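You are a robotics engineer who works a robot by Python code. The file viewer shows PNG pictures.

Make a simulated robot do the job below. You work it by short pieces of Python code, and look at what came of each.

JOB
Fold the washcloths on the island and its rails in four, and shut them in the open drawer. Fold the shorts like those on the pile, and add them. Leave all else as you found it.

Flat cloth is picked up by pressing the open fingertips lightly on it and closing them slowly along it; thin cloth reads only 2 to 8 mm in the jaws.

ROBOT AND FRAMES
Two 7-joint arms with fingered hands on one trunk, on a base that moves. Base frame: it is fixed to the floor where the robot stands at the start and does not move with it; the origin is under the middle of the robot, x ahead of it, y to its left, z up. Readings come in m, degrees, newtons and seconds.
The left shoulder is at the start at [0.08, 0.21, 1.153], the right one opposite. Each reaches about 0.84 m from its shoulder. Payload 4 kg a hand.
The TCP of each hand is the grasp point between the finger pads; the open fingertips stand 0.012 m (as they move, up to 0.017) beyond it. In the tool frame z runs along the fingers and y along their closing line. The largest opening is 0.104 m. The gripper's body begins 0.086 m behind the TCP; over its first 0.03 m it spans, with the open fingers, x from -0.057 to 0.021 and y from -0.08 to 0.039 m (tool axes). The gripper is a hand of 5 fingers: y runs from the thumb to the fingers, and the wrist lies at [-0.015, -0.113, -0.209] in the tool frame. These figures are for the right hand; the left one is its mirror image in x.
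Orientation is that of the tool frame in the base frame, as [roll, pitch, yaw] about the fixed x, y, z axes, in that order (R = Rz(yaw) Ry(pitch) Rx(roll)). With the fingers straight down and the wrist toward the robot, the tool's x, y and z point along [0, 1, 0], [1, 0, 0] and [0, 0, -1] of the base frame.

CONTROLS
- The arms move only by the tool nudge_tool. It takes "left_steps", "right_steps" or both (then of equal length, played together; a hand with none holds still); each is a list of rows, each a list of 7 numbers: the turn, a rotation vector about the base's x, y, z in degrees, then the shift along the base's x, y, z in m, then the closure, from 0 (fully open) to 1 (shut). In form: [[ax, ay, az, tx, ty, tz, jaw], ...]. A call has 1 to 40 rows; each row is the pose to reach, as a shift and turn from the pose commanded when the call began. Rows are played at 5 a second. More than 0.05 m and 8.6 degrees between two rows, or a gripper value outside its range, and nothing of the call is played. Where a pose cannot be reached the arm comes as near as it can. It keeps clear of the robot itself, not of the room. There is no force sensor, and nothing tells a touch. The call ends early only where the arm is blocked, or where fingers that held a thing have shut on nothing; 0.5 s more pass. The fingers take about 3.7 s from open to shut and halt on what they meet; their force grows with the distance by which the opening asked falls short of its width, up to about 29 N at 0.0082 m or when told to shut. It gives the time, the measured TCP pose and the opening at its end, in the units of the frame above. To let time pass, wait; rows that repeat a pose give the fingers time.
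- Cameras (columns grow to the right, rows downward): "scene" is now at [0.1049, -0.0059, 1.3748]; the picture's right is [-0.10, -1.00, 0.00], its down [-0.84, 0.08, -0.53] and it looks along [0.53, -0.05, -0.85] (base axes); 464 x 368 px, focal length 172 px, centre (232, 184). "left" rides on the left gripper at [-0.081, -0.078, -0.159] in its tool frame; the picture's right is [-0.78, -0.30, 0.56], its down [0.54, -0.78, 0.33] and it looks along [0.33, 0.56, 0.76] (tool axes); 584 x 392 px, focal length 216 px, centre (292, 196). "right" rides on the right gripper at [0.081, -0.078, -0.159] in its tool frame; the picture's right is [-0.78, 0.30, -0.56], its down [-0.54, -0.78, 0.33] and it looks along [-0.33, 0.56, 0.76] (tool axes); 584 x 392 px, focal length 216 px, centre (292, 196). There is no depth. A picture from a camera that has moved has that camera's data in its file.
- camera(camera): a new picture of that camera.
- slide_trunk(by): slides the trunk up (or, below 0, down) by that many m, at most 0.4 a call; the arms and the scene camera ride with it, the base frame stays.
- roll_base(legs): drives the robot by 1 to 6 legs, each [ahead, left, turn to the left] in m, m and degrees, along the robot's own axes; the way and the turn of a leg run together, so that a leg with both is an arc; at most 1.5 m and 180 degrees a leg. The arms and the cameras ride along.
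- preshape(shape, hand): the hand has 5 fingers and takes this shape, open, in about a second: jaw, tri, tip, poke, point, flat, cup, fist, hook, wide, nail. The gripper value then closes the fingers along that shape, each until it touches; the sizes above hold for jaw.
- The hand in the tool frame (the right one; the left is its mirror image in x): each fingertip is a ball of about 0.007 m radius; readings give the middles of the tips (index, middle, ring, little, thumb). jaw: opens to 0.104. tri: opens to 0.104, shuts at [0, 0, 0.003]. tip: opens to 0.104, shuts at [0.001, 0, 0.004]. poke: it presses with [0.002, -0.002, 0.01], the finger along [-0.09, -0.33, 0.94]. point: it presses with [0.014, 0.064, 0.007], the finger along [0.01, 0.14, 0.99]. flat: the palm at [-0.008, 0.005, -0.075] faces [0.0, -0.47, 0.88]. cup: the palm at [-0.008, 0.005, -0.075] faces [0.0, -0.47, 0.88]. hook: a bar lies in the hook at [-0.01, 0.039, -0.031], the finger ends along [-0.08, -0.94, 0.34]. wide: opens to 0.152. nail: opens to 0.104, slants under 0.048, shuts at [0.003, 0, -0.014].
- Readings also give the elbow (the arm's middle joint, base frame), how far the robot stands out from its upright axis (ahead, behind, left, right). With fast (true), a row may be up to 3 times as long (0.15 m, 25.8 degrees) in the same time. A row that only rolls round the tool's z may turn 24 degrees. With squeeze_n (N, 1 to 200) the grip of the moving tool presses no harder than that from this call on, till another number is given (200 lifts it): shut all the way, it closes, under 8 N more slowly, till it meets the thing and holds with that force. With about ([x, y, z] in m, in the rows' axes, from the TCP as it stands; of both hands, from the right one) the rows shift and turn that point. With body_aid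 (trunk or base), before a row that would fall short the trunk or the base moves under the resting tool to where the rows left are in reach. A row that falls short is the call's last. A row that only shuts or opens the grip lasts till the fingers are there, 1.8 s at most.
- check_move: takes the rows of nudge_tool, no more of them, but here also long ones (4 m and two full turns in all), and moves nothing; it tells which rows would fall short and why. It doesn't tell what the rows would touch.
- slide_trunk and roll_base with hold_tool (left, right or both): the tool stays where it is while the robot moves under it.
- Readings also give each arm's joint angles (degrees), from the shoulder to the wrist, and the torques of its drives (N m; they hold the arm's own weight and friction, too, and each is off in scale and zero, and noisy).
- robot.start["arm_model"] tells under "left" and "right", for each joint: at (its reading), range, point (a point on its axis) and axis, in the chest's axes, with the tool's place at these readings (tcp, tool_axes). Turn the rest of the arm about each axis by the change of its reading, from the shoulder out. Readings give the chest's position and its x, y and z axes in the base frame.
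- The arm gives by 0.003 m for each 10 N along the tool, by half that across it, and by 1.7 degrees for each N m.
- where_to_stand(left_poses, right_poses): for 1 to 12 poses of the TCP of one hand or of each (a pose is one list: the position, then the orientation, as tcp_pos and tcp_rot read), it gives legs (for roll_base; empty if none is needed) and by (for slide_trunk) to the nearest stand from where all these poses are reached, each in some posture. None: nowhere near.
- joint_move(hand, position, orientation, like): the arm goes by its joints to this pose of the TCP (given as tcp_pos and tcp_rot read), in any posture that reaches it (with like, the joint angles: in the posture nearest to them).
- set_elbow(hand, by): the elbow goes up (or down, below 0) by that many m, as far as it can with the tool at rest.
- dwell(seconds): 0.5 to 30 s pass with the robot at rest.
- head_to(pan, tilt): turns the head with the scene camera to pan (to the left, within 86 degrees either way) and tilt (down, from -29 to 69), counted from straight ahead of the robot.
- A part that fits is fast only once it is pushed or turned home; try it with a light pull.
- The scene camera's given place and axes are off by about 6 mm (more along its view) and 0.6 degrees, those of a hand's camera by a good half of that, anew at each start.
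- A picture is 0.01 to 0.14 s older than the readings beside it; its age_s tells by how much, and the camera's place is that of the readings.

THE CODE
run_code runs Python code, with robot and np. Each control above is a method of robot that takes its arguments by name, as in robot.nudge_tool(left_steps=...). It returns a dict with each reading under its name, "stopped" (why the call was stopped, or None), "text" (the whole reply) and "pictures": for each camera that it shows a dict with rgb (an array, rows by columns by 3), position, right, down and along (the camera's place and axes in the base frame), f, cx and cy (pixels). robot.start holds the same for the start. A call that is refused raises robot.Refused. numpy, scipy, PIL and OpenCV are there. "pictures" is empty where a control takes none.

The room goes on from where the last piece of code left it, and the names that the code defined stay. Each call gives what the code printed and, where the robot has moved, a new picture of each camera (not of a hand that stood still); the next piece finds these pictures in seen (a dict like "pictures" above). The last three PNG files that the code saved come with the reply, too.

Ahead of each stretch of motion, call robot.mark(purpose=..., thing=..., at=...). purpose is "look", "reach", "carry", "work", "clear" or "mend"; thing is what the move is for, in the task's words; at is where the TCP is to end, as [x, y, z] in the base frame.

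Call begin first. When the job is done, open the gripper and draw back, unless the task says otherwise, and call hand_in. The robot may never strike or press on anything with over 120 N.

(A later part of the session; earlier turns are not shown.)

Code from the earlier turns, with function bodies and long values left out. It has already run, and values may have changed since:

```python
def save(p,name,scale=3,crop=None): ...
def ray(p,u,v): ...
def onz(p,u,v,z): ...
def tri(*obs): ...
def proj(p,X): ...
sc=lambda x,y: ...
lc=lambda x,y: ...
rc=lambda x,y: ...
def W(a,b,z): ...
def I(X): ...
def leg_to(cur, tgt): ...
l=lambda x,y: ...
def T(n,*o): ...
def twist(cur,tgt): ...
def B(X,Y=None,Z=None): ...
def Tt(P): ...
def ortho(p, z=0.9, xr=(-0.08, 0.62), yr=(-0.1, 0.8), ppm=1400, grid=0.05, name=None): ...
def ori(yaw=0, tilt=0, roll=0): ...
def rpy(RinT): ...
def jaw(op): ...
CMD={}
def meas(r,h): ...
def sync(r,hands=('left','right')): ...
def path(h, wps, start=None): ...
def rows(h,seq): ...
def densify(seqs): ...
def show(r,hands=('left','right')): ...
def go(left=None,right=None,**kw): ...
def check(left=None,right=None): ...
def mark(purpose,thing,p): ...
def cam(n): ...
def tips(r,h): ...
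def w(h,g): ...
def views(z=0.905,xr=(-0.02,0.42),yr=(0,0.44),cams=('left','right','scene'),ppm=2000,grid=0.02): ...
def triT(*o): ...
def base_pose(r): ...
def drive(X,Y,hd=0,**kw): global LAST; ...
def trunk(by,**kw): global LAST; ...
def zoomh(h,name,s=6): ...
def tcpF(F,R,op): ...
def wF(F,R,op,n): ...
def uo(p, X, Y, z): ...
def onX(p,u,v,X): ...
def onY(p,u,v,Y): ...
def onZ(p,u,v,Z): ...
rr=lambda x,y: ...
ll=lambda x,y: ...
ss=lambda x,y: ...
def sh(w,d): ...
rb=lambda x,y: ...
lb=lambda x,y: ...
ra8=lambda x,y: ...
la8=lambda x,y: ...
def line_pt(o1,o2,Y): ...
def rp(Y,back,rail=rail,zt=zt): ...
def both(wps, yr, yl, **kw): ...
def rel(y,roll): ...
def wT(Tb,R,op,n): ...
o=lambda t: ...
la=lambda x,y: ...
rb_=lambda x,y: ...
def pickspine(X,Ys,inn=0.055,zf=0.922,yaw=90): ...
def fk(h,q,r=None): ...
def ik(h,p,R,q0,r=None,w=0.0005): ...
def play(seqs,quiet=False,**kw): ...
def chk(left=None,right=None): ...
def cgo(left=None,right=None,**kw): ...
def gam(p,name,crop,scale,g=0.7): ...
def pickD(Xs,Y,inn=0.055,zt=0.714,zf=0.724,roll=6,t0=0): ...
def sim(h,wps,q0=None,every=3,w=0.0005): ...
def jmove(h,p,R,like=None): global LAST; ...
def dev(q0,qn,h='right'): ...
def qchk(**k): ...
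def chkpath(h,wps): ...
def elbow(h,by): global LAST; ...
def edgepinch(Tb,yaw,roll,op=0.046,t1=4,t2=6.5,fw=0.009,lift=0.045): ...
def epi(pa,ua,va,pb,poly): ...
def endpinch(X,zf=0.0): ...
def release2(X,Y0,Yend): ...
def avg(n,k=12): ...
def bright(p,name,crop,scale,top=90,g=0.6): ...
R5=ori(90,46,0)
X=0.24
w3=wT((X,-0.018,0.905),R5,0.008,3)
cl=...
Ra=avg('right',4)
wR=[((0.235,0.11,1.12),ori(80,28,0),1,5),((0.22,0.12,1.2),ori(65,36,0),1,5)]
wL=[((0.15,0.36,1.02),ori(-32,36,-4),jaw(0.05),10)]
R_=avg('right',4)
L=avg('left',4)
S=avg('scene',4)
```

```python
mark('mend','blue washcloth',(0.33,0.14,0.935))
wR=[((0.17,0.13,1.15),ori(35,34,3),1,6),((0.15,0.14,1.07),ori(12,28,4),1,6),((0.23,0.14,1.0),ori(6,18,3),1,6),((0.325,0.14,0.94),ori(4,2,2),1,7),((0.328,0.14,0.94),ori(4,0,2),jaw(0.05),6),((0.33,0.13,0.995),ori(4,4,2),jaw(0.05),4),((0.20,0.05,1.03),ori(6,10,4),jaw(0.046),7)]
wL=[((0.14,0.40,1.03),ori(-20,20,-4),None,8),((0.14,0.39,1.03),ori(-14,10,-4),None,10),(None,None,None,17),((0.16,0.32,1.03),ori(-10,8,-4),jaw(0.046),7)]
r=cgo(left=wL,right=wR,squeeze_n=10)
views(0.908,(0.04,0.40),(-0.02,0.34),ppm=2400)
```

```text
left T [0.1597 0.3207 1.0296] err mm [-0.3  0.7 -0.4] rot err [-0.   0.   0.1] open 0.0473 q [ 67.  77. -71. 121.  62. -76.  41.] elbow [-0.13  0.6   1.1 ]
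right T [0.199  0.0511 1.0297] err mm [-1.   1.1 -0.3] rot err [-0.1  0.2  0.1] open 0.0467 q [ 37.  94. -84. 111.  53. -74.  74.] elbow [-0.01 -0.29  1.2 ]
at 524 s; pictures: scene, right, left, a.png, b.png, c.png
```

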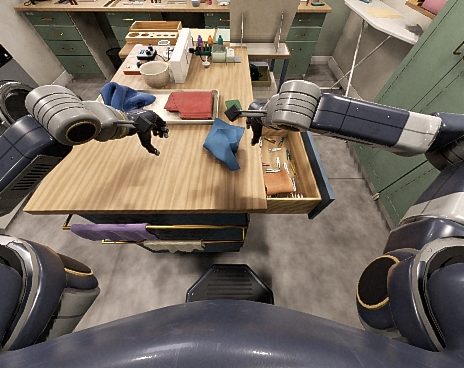

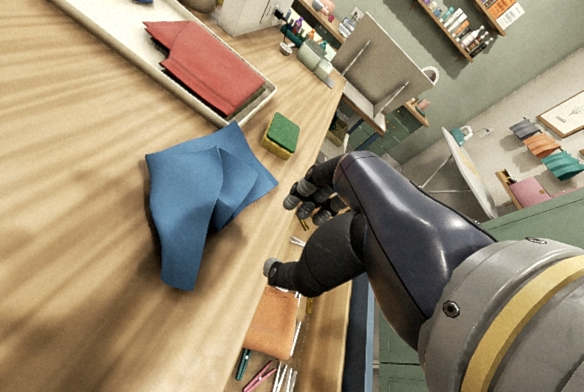

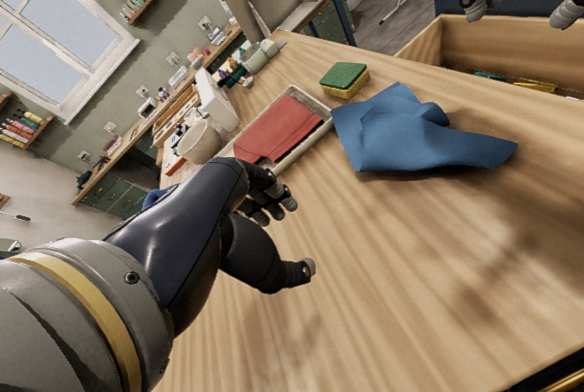

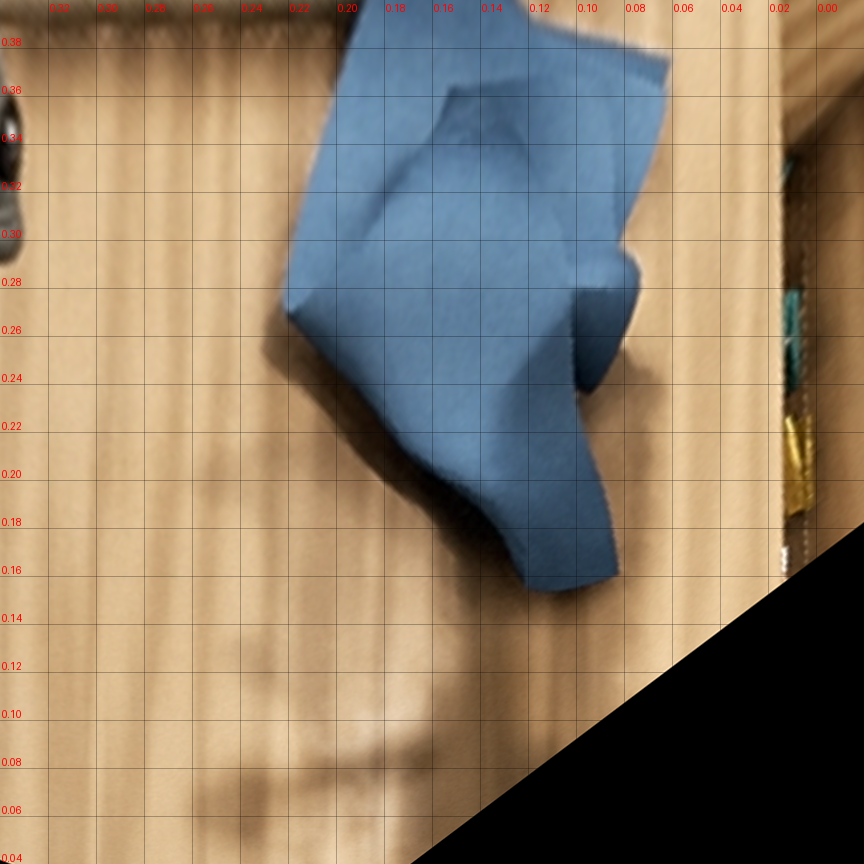

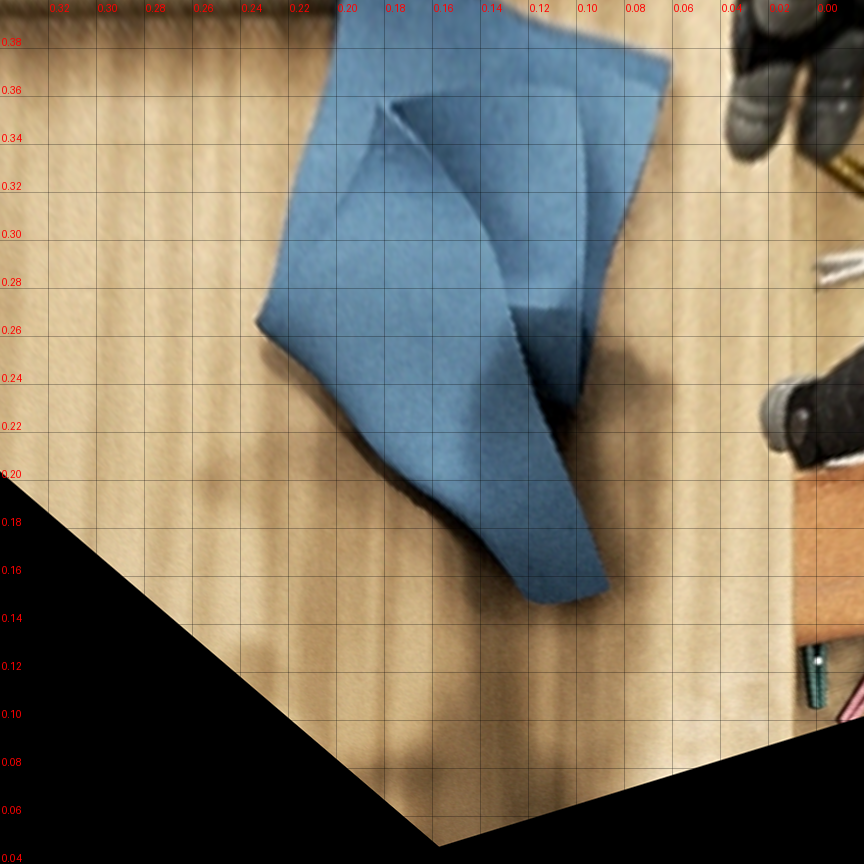

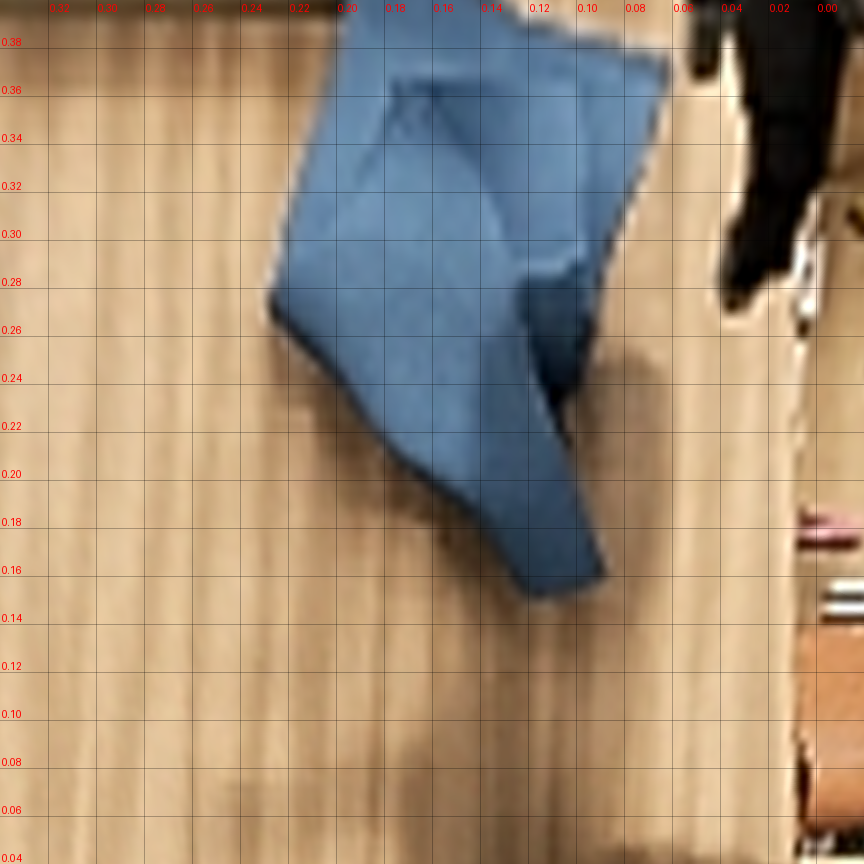

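```python
app,cl=edgepinch((0.140,0.100,0.9058),12,0,op=0.04,t1=5,t2=7,fw=0.005,lift=0.04)
mark('mend','blue washcloth',cl[-1][0])
wL=[((0.15,0.17,1.0),ori(4,7,0),jaw(0.04),7),(app[0][0]+[-0.004,0,0.012],app[0][1],app[0][2],5),(app[1][0],app[1][1],app[1][2],4)]+cl
wR=[((0.20,-0.15,1.03),ori(26,16,4),jaw(0.05),8)]
r=cgo(left=wL,right=wR,squeeze_n=10)
gam(cam('left'),'a.png',(170,100,420,330),4,0.6); gam(cam('right'),'b.png',(0,0,300,230),3.5,0.6)
```

```text
STOPPED stopped in row 36 (left hand): the held thing left the tool; the commanded pose is now the measured one
left T [0.1705 0.1048 0.9501] err mm [-0.5 -1.8 -0.9] rot err [-0.1 -0.2  0.2] open 0.0 q [   8.   79.  -87.  100.   36. -103.   97.] elbow [0.06 0.39 1.12]
right T [ 0.1996 -0.1511  1.0297] err mm [-0.4 -1.1 -0.3] rot err [ 0.3  0.1 -0.2] open 0.0493 q [ 79.  84. -80. 104.  93. -48.  -3.] elbow [-0.2  -0.39  1.14]
Traceback (most recent call last):
  File "code100", line 24, in cgo
    return go(left=left,right=right,**kw)
  File "code15", line 62, in go
    return play({h:path(h,w) for h,w in (('left',left),('right',right)) if w},**kw)
  File "code100", line 4, in play
    r=_play0(seqs,quiet,**kw)
  File "code15", line 58, in play
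    print('STOPPED',r['stopped']); show(r,seqs.keys()); sync(r,seqs.keys()); raise RuntimeError('stopped')
                                                                             ^^^^^^^^^^^^^^^^^^^^^^^^^^^^^
RuntimeError: stopped
at 532 s; pictures: scene, right, left
```

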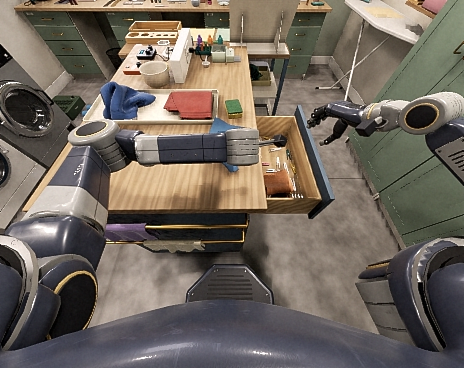

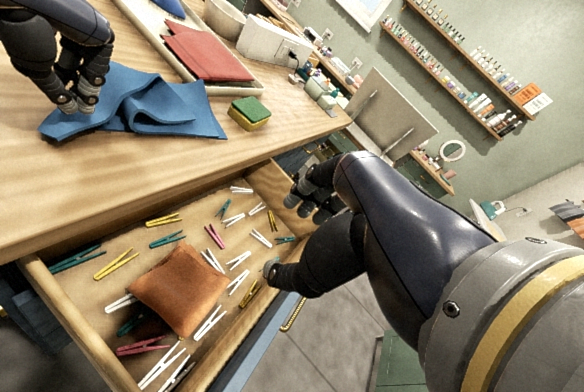

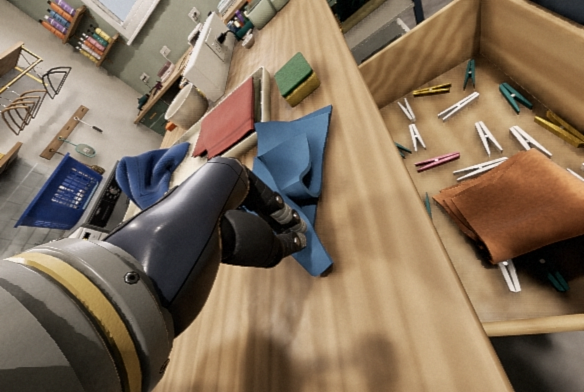

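```python
R_=avg('right',6);L=avg('left',6)
gam(R_,'a.png',(20,50,240,160),5.5,0.55); gam(L,'b.png',(230,90,370,290),5,0.55); ortho(L,0.908,(0.10,0.40),(0.02,0.24),3200,0.02,'c.png')
```

```text
at 532 s; pictures: a.png, b.png, c.png
```

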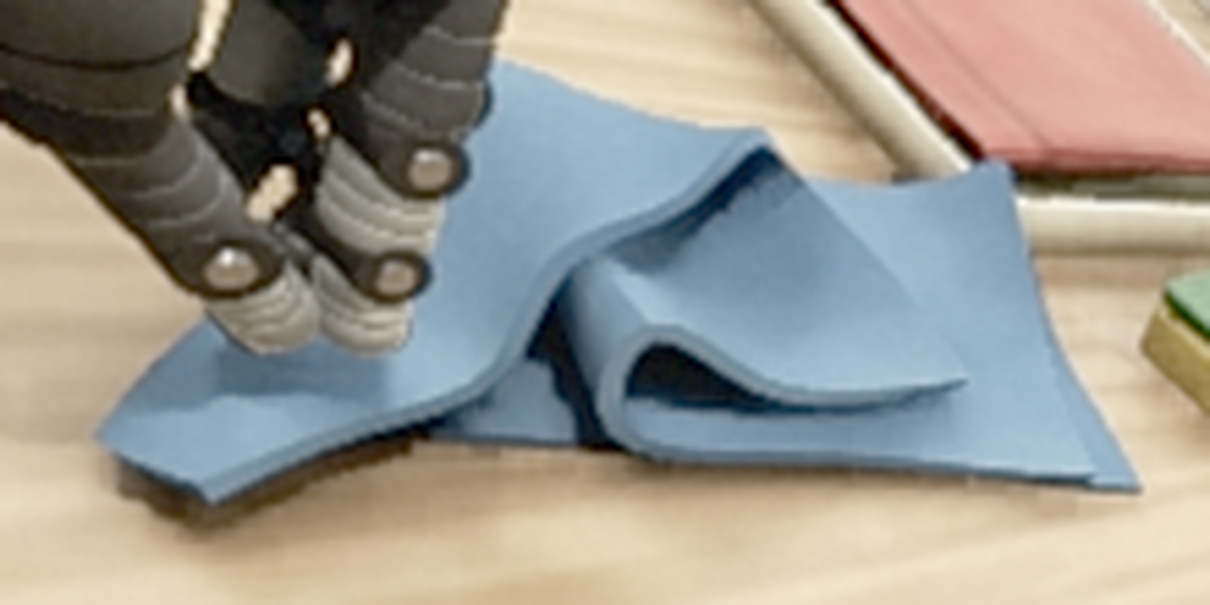

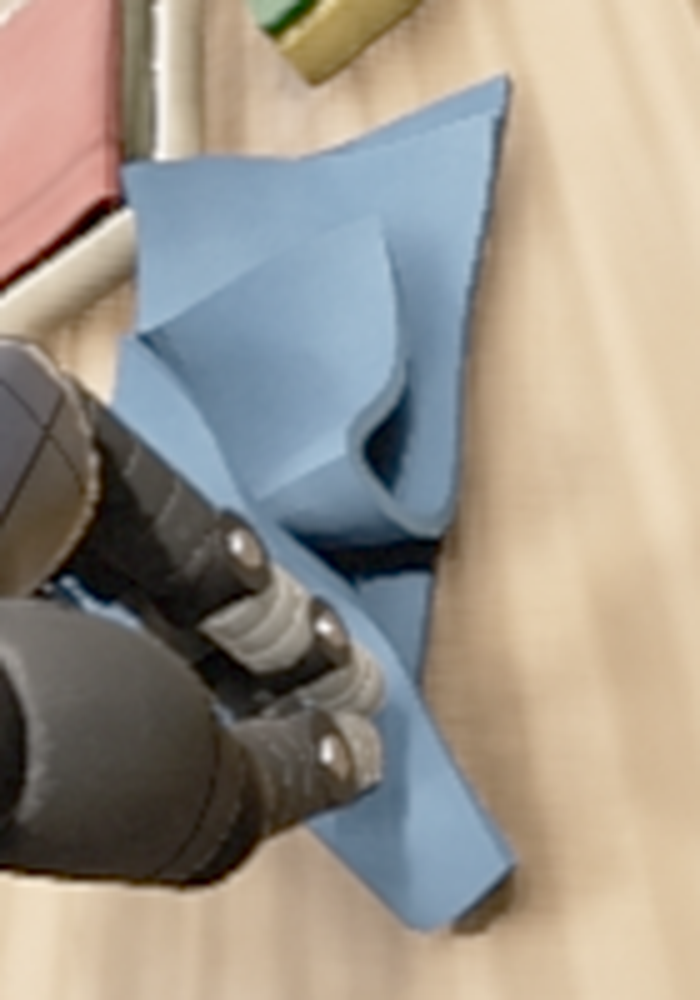

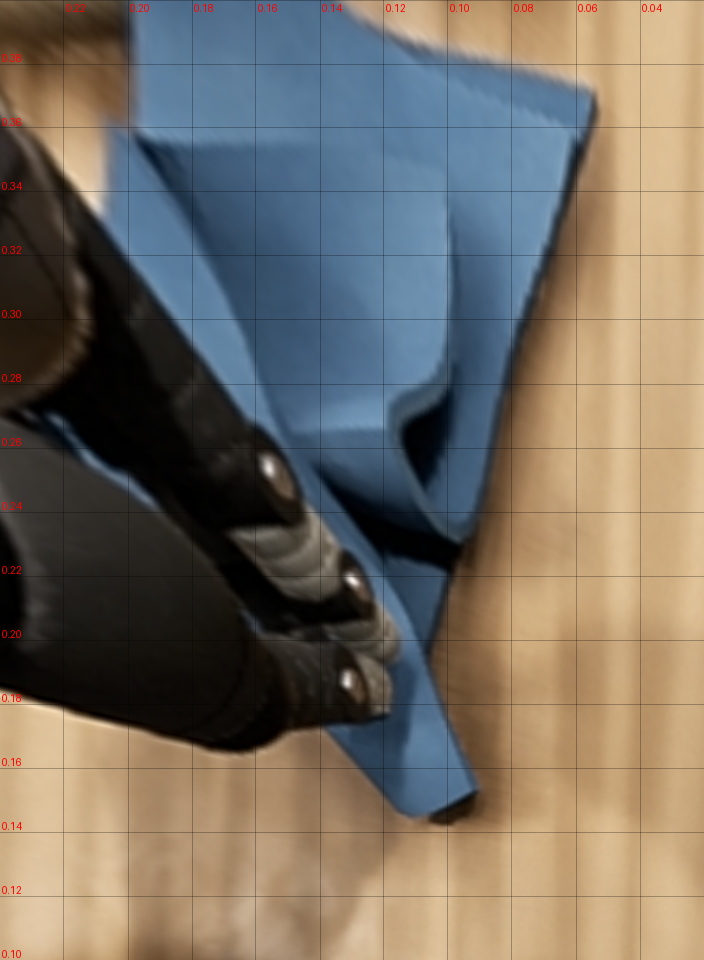

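```python
CMD['left']=(CMD['left'][0],CMD['left'][1],1.0)
Rc=ori(-75,2,0); Pc=np.array((0.168,0.118,0.9118))
mark('mend','blue washcloth',Pc)
wL=[((0.168,0.125,0.975),ori(-35,5,0),jaw(0.04),6),(Pc+[0,0,0.035],Rc,jaw(0.058),6),(Pc,Rc,jaw(0.058),4),(Pc,Rc,jaw(0.012),9),(Pc+[0,0,0.001],Rc,1,2),(None,None,1,2),(Pc+[0.005,0.005,0.06],Rc,1,5)]
r=cgo(left=wL,squeeze_n=12)
gam(cam('left'),'a.png',(170,100,420,330),4,0.6); gam(cam('right'),'b.png',(0,0,300,230),3.5,0.6)
```

```text
left T [0.1733 0.1248 0.9713] err mm [ 0.3  1.8 -0.5] rot err [-0. -0. -0.] open 0.0092 q [ 33.  81. -80.  90.  94. -62. -20.] elbow [0.01 0.5  1.12]
at 541 s; pictures: scene, left, a.png, b.png
```

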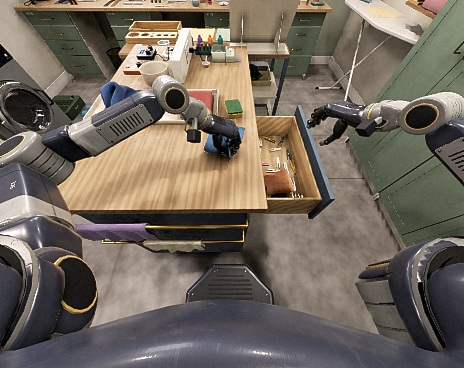

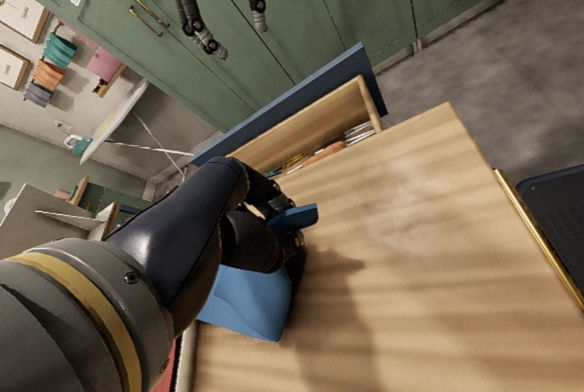

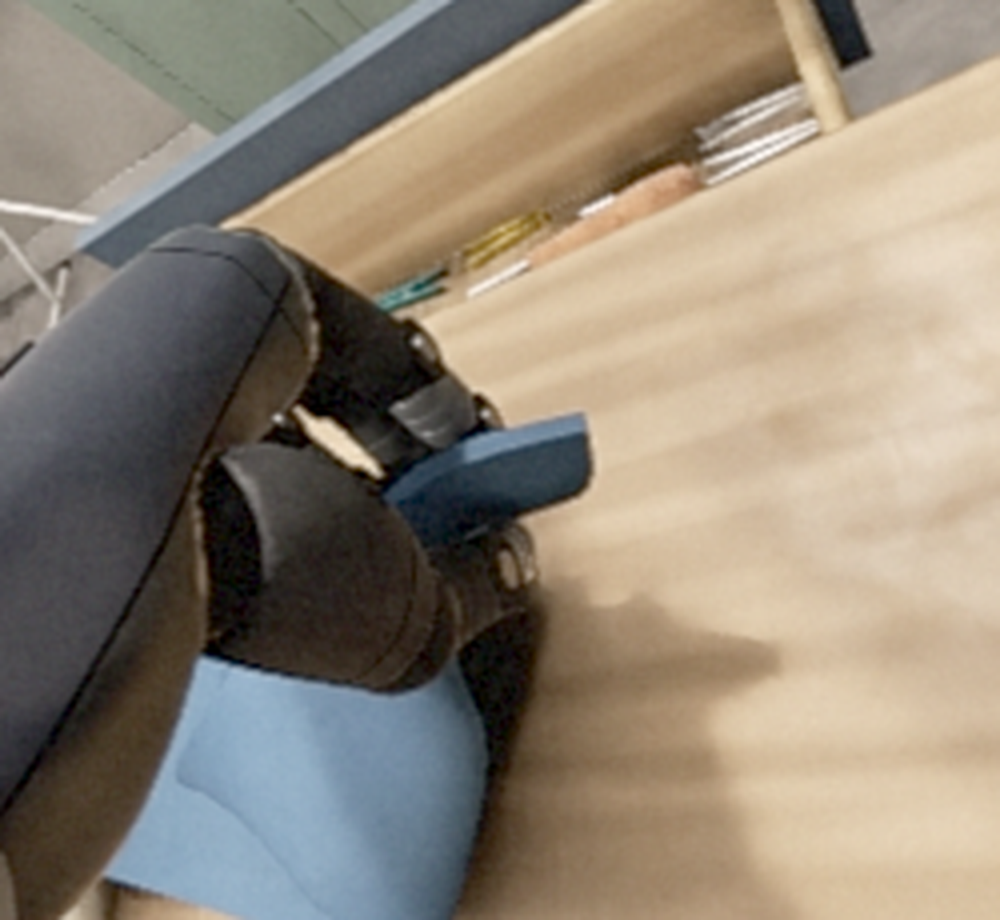

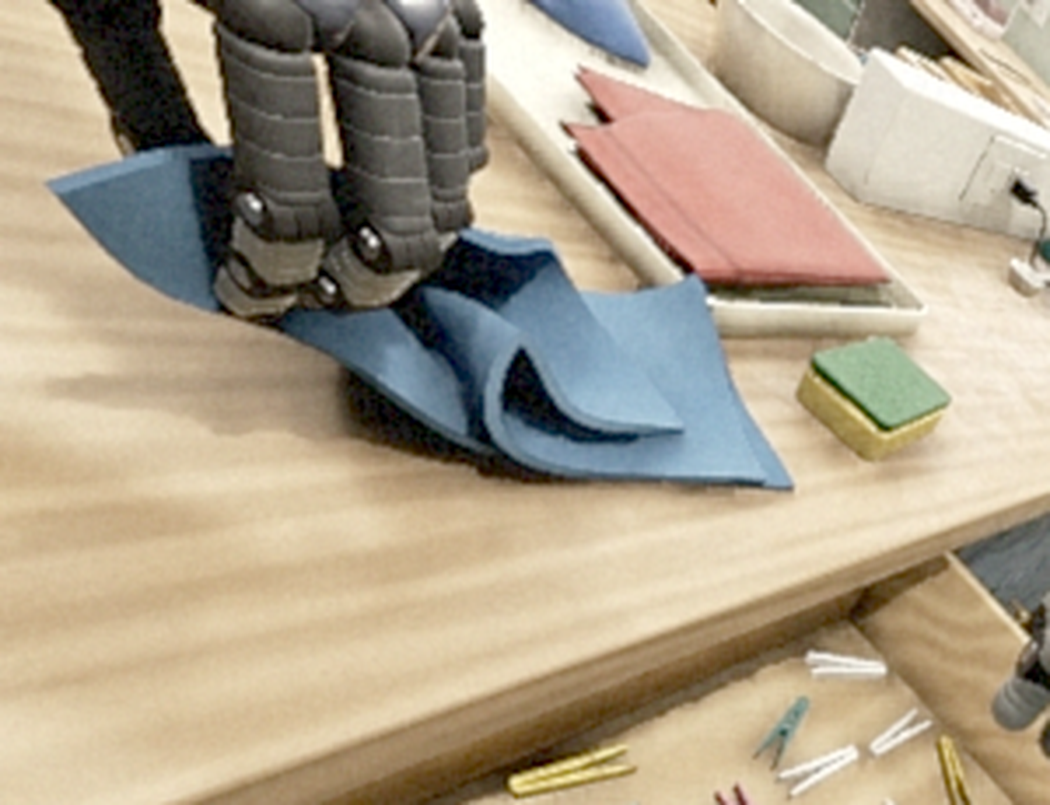

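```python
mark('mend','blue washcloth',(0.20,0.27,1.33))
wL=[((0.20,0.16,1.07),ori(-62,10,-12),1,6),((0.215,0.22,1.2),ori(-40,20,-28),1,7),((0.20,0.27,1.33),ori(-15,30,-42),1,8)]
wR=[(None,None,None,7),((0.16,0.02,1.04),ori(38,38,2),jaw(0.05),14)]
r=cgo(left=wL,right=wR,squeeze_n=12)
R_=avg('right',3);L=avg('left',3);S=avg('scene',3)
gam(L,'a.png',(150,130,584,392),2.6,0.6); gam(R_,'b.png',(0,0,380,300),3,0.6); gam(S,'c.png',(110,0,290,180),5.5,0.6)
```

```text
left T [0.2003 0.272  1.33  ] err mm [0.3 2.  0. ] rot err [-0.2  0.1 -0.2] open 0.0092 q [ 62.  96. -46.  89. 115. -57.  24.] elbow [-0.1   0.6   1.19]
right T [0.1597 0.0215 1.0405] err mm [-0.3  1.5  0.5] rot err [-0.  -0.3 -0. ] open 0.0493 q [ 73.  65. -88. 125.  54. -32.  17.] elbow [-0.18 -0.36  1.05]
at 549 s; pictures: scene, right, left, a.png, b.png, c.png
```

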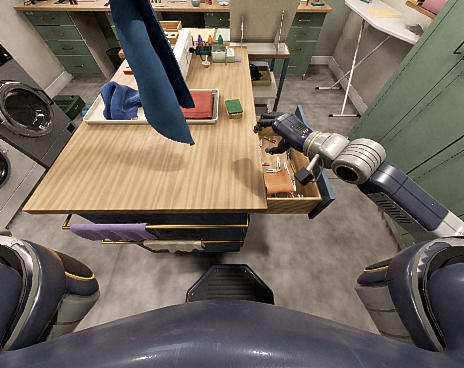

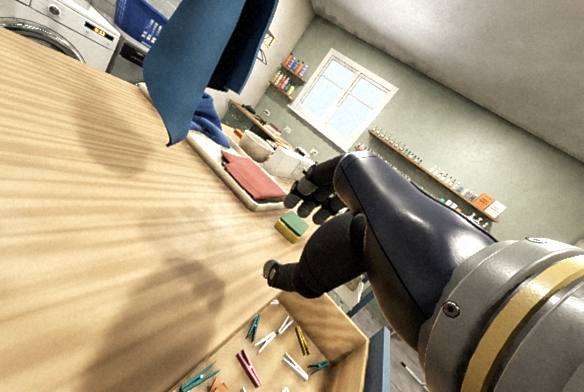

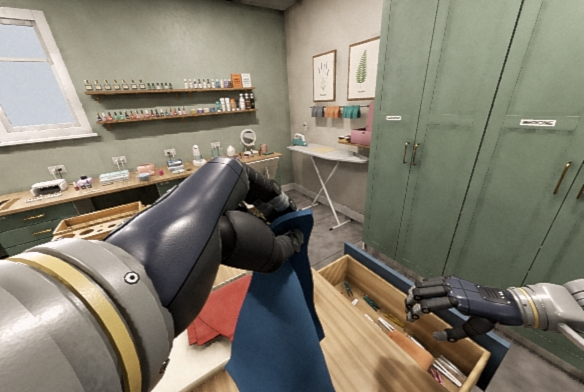

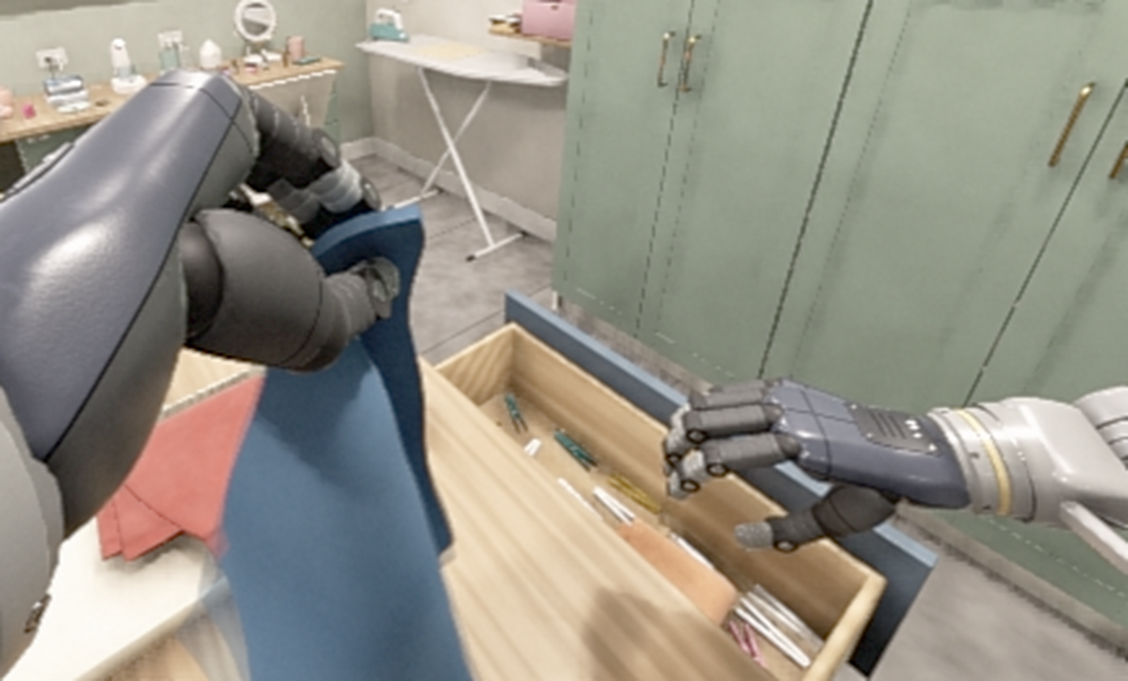

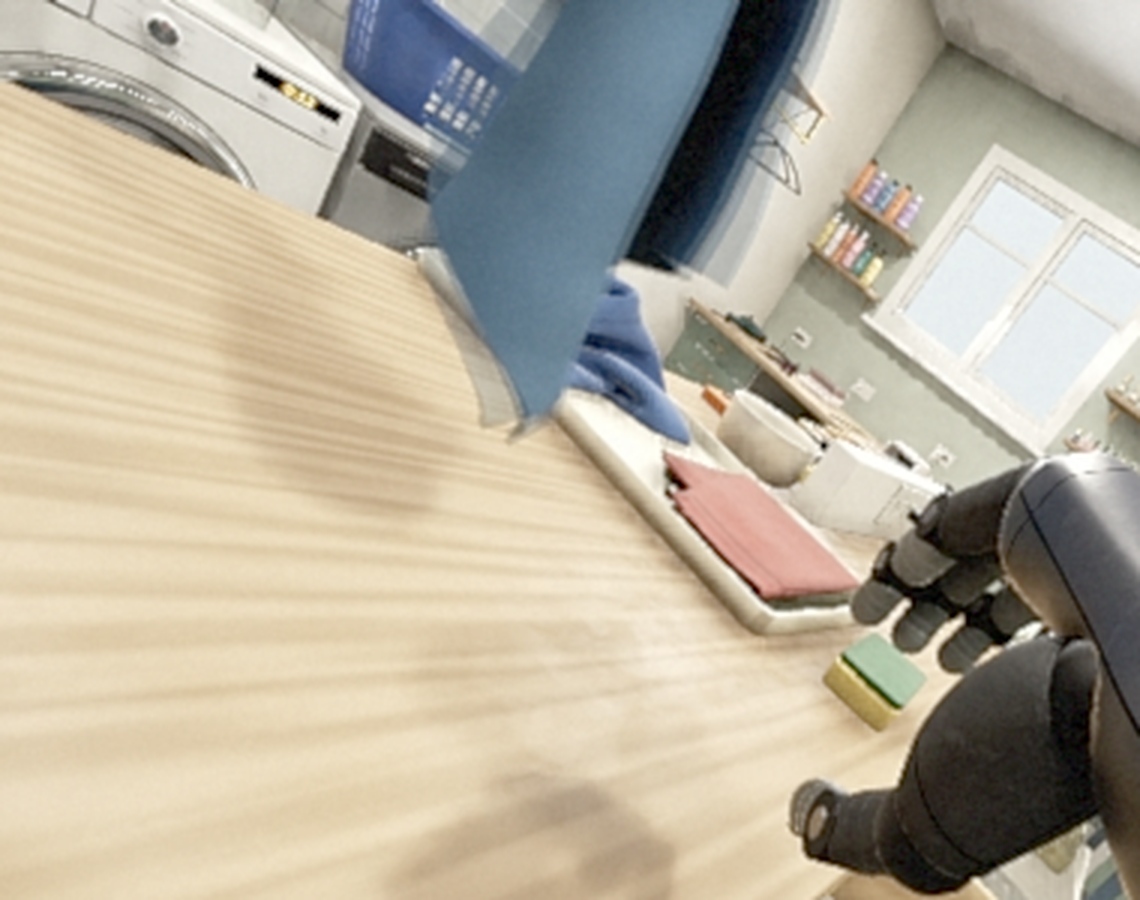

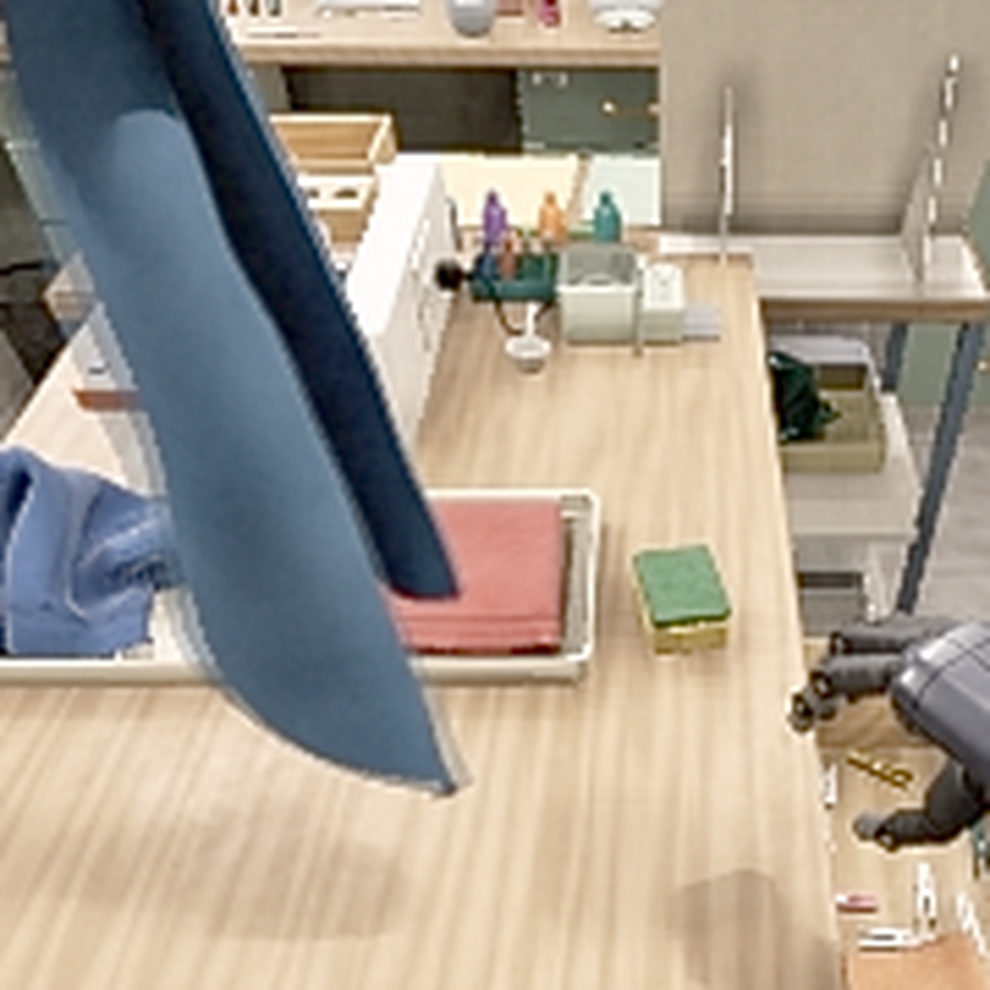

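```python
S=cam('scene'); Rr=cam('right'); L=cam('left')
save(S,'s.png',3); save(Rr,'r.png',2); save(L,'l.png',2)
```

```text
at 553 s; pictures: s.png, r.png, l.png
```

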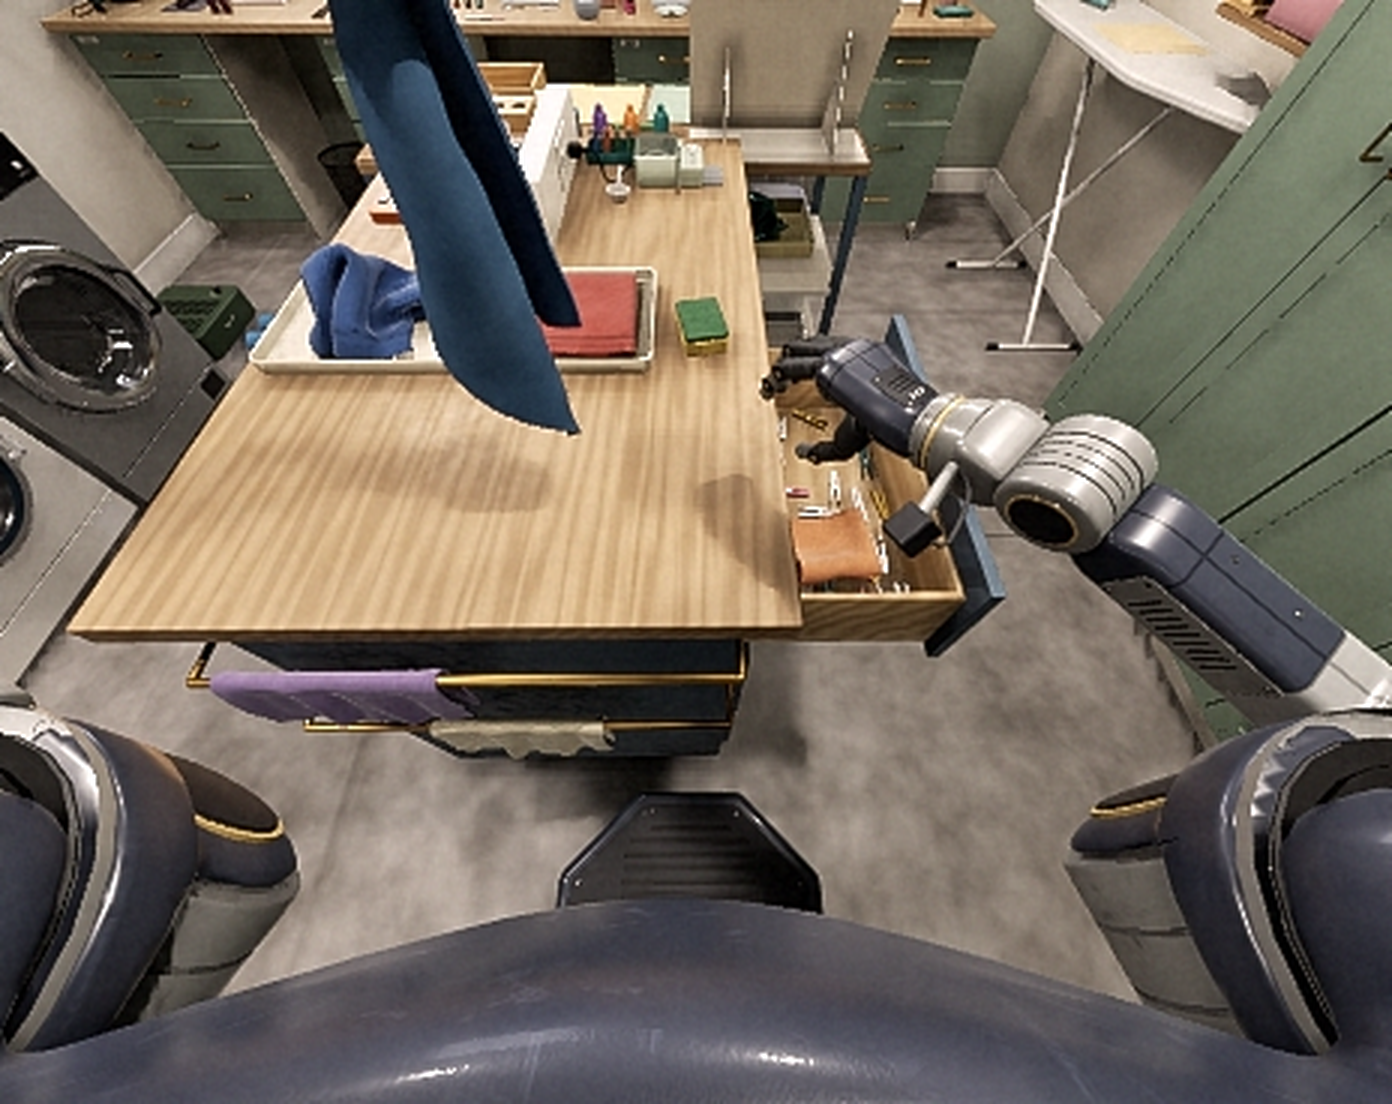

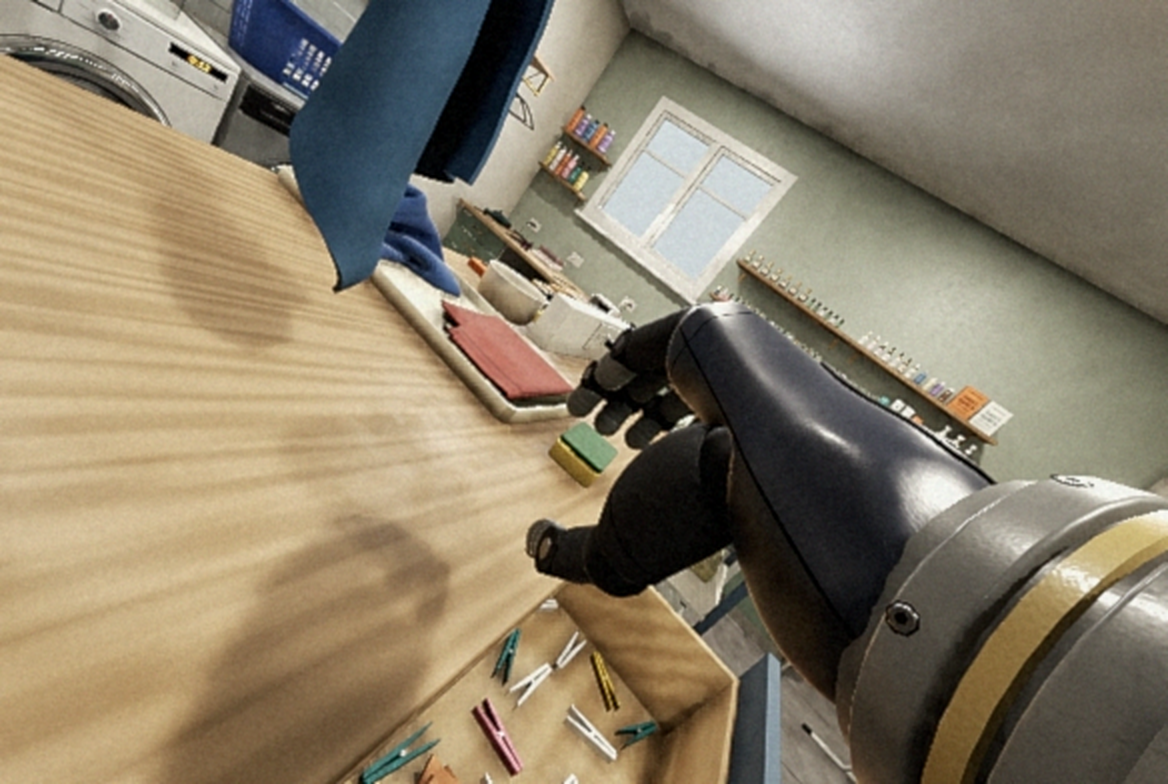

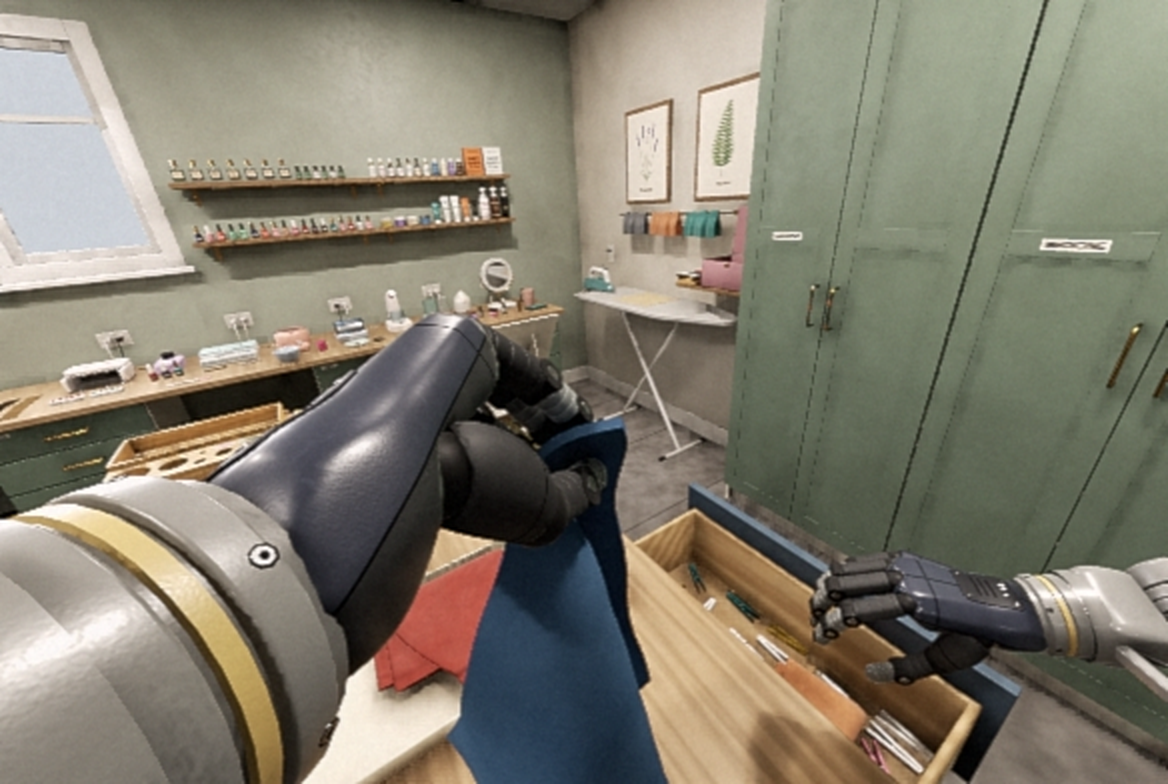

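```python
S=avg('scene',6); Rr=avg('right',6); L=avg('left',6)
gam(S,'s.png',(100,0,230,160),7,0.6); gam(Rr,'r.png',(120,0,300,160),6,0.6); gam(L,'l.png',(200,190,360,392),5,0.6)
```

```text
at 554 s; pictures: s.png, r.png, l.png
```

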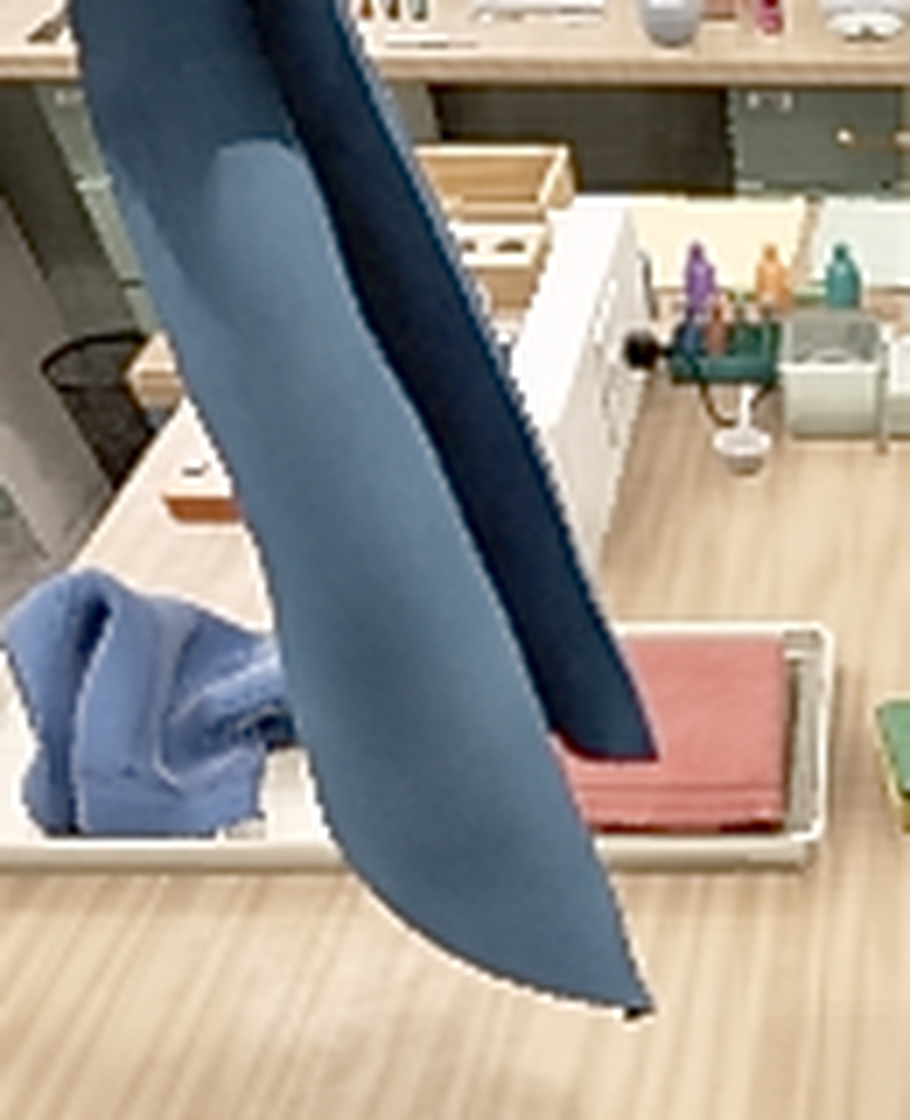

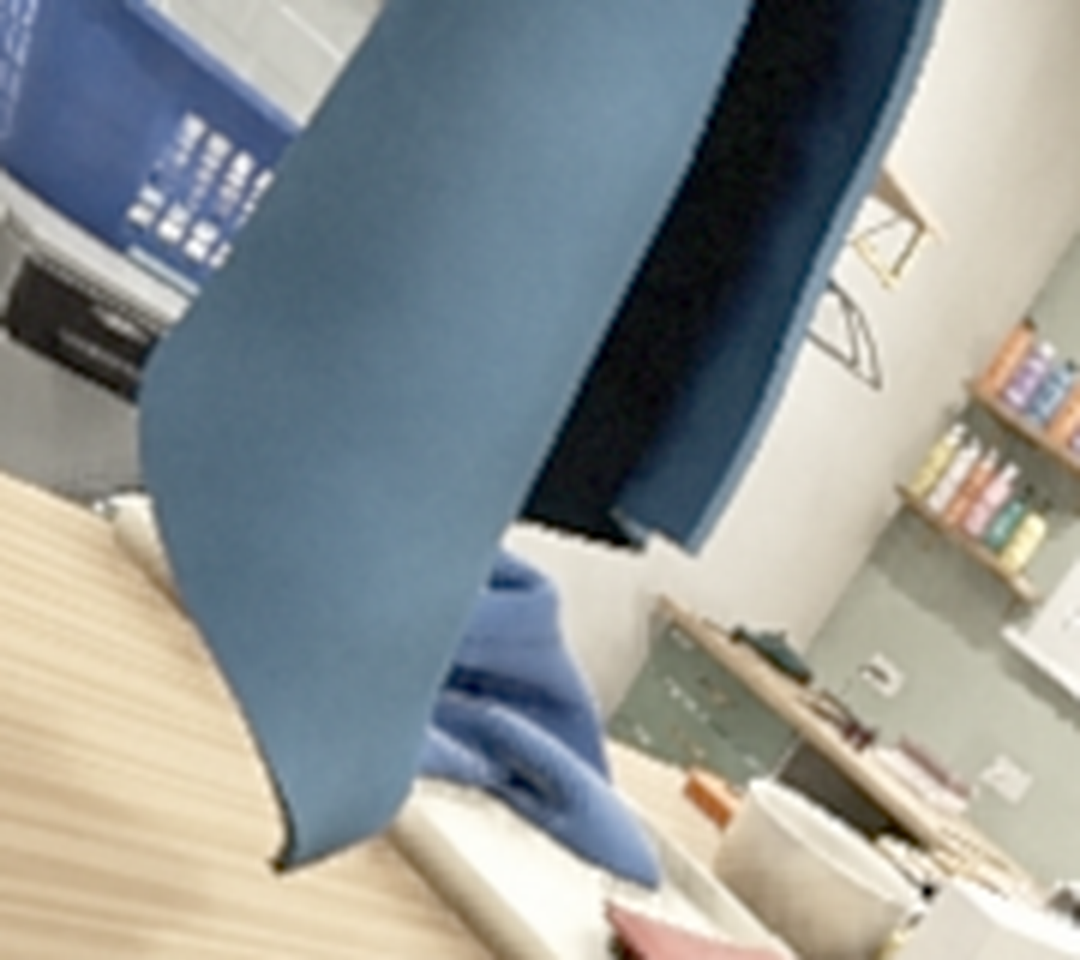

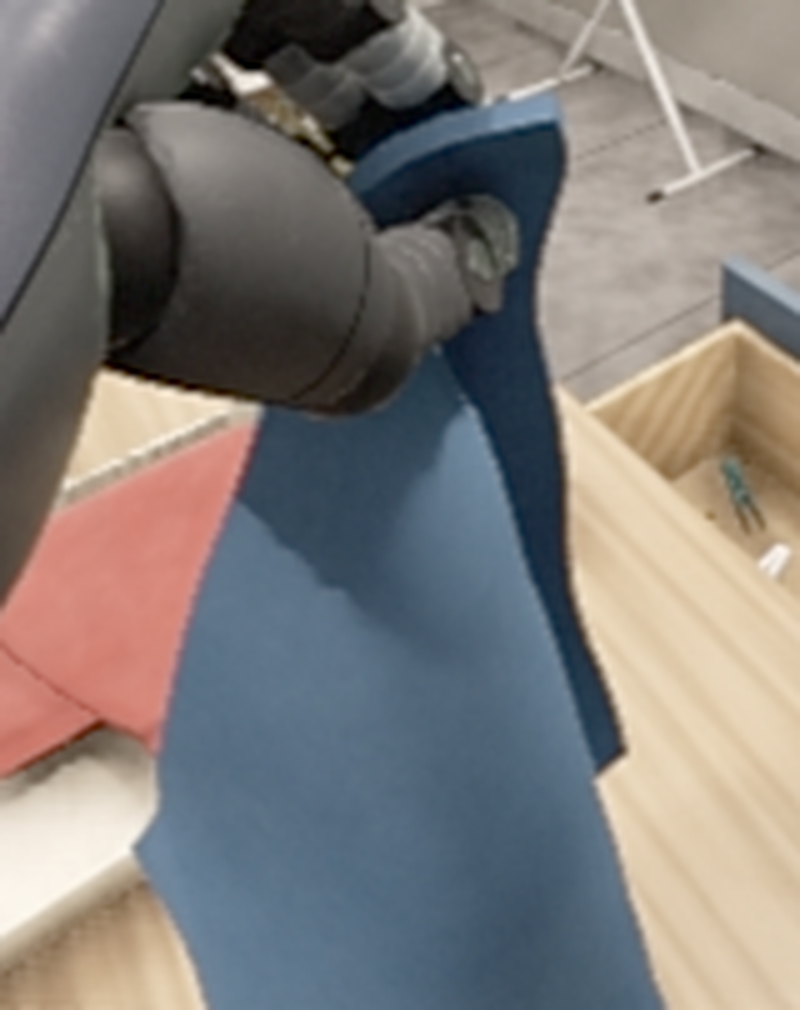

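```python
ds=(S,100+657/7,758/7); dr_=(Rr,120+694/6,553/6); dl=(L,200+625/5,190+752/5)
print('d',triT(ds,dr_),triT(ds,dr_,dl))
print('c',triT((S,100+650/7,1013/7),(Rr,120+280/6,868/6)))
# edge a-d
for (u,v) in [(600,590),(540,450),(470,280),(400,110)]:
    print('edge ad',epi(S,100+u/7,v/7,Rr,[(120+694/6,553/6),(120+760/6,410/6),(120+820/6,280/6),(120+880/6,160/6),(120+935/6,10/6)]))
# bottom edge from d
for (u,v) in [(620,758),(585,752),(556,735)]:
    print('edge dc',epi(S,100+u/7,v/7,Rr,[(120+694/6,553/6),(120+650/6,535/6),(120+615/6,512/6)]))
print(CMD['left'][0],CMD['right'][0], Tt(Rr['position']), Tt(S['position']), Tt(L['position']))
# silhouettes of the near flap's right side
for (u,v) in [(550,720),(480,540),(400,380)]:
    print('bulge',epi(S,100+u/7,v/7,Rr,[(120+420/6,770/6),(120+520/6,515/6),(120+640/6,290/6),(120+745/6,10/6)]))
```

```text
d (array([0.221, 0.222, 1.102]), [0.0009, 0.0009]) (array([0.22 , 0.219, 1.103]), [0.002, 0.0031, 0.0046])
c (array([0.188, 0.243, 0.991]), [0.004, 0.004])
edge ad (array([0.216, 0.227, 1.17 ]), 0.0)
edge ad (array([0.216, 0.236, 1.213]), 0.0)
edge ad (array([0.25 , 0.263, 1.236]), 0.0112)
edge ad (array([0.282, 0.288, 1.257]), 0.0228)
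edge dc (array([0.227, 0.237, 1.098]), 0.0001)
edge dc (array([0.234, 0.253, 1.096]), 0.0)
edge dc (array([0.247, 0.267, 1.095]), 0.0)
[0.2  0.27 1.33] [0.16 0.02 1.04] [-0.0149 -0.0179  1.118 ] [-0.2087  0.1198  1.3958] [0.0642 0.3571 1.4383]
bulge (array([0.2  , 0.252, 1.132]), 0.0001)
bulge (array([0.198, 0.259, 1.193]), 0.0022)
bulge (array([0.233, 0.29 , 1.212]), 0.015)
at 554 s; pictures: none, as the robot has not moved
```

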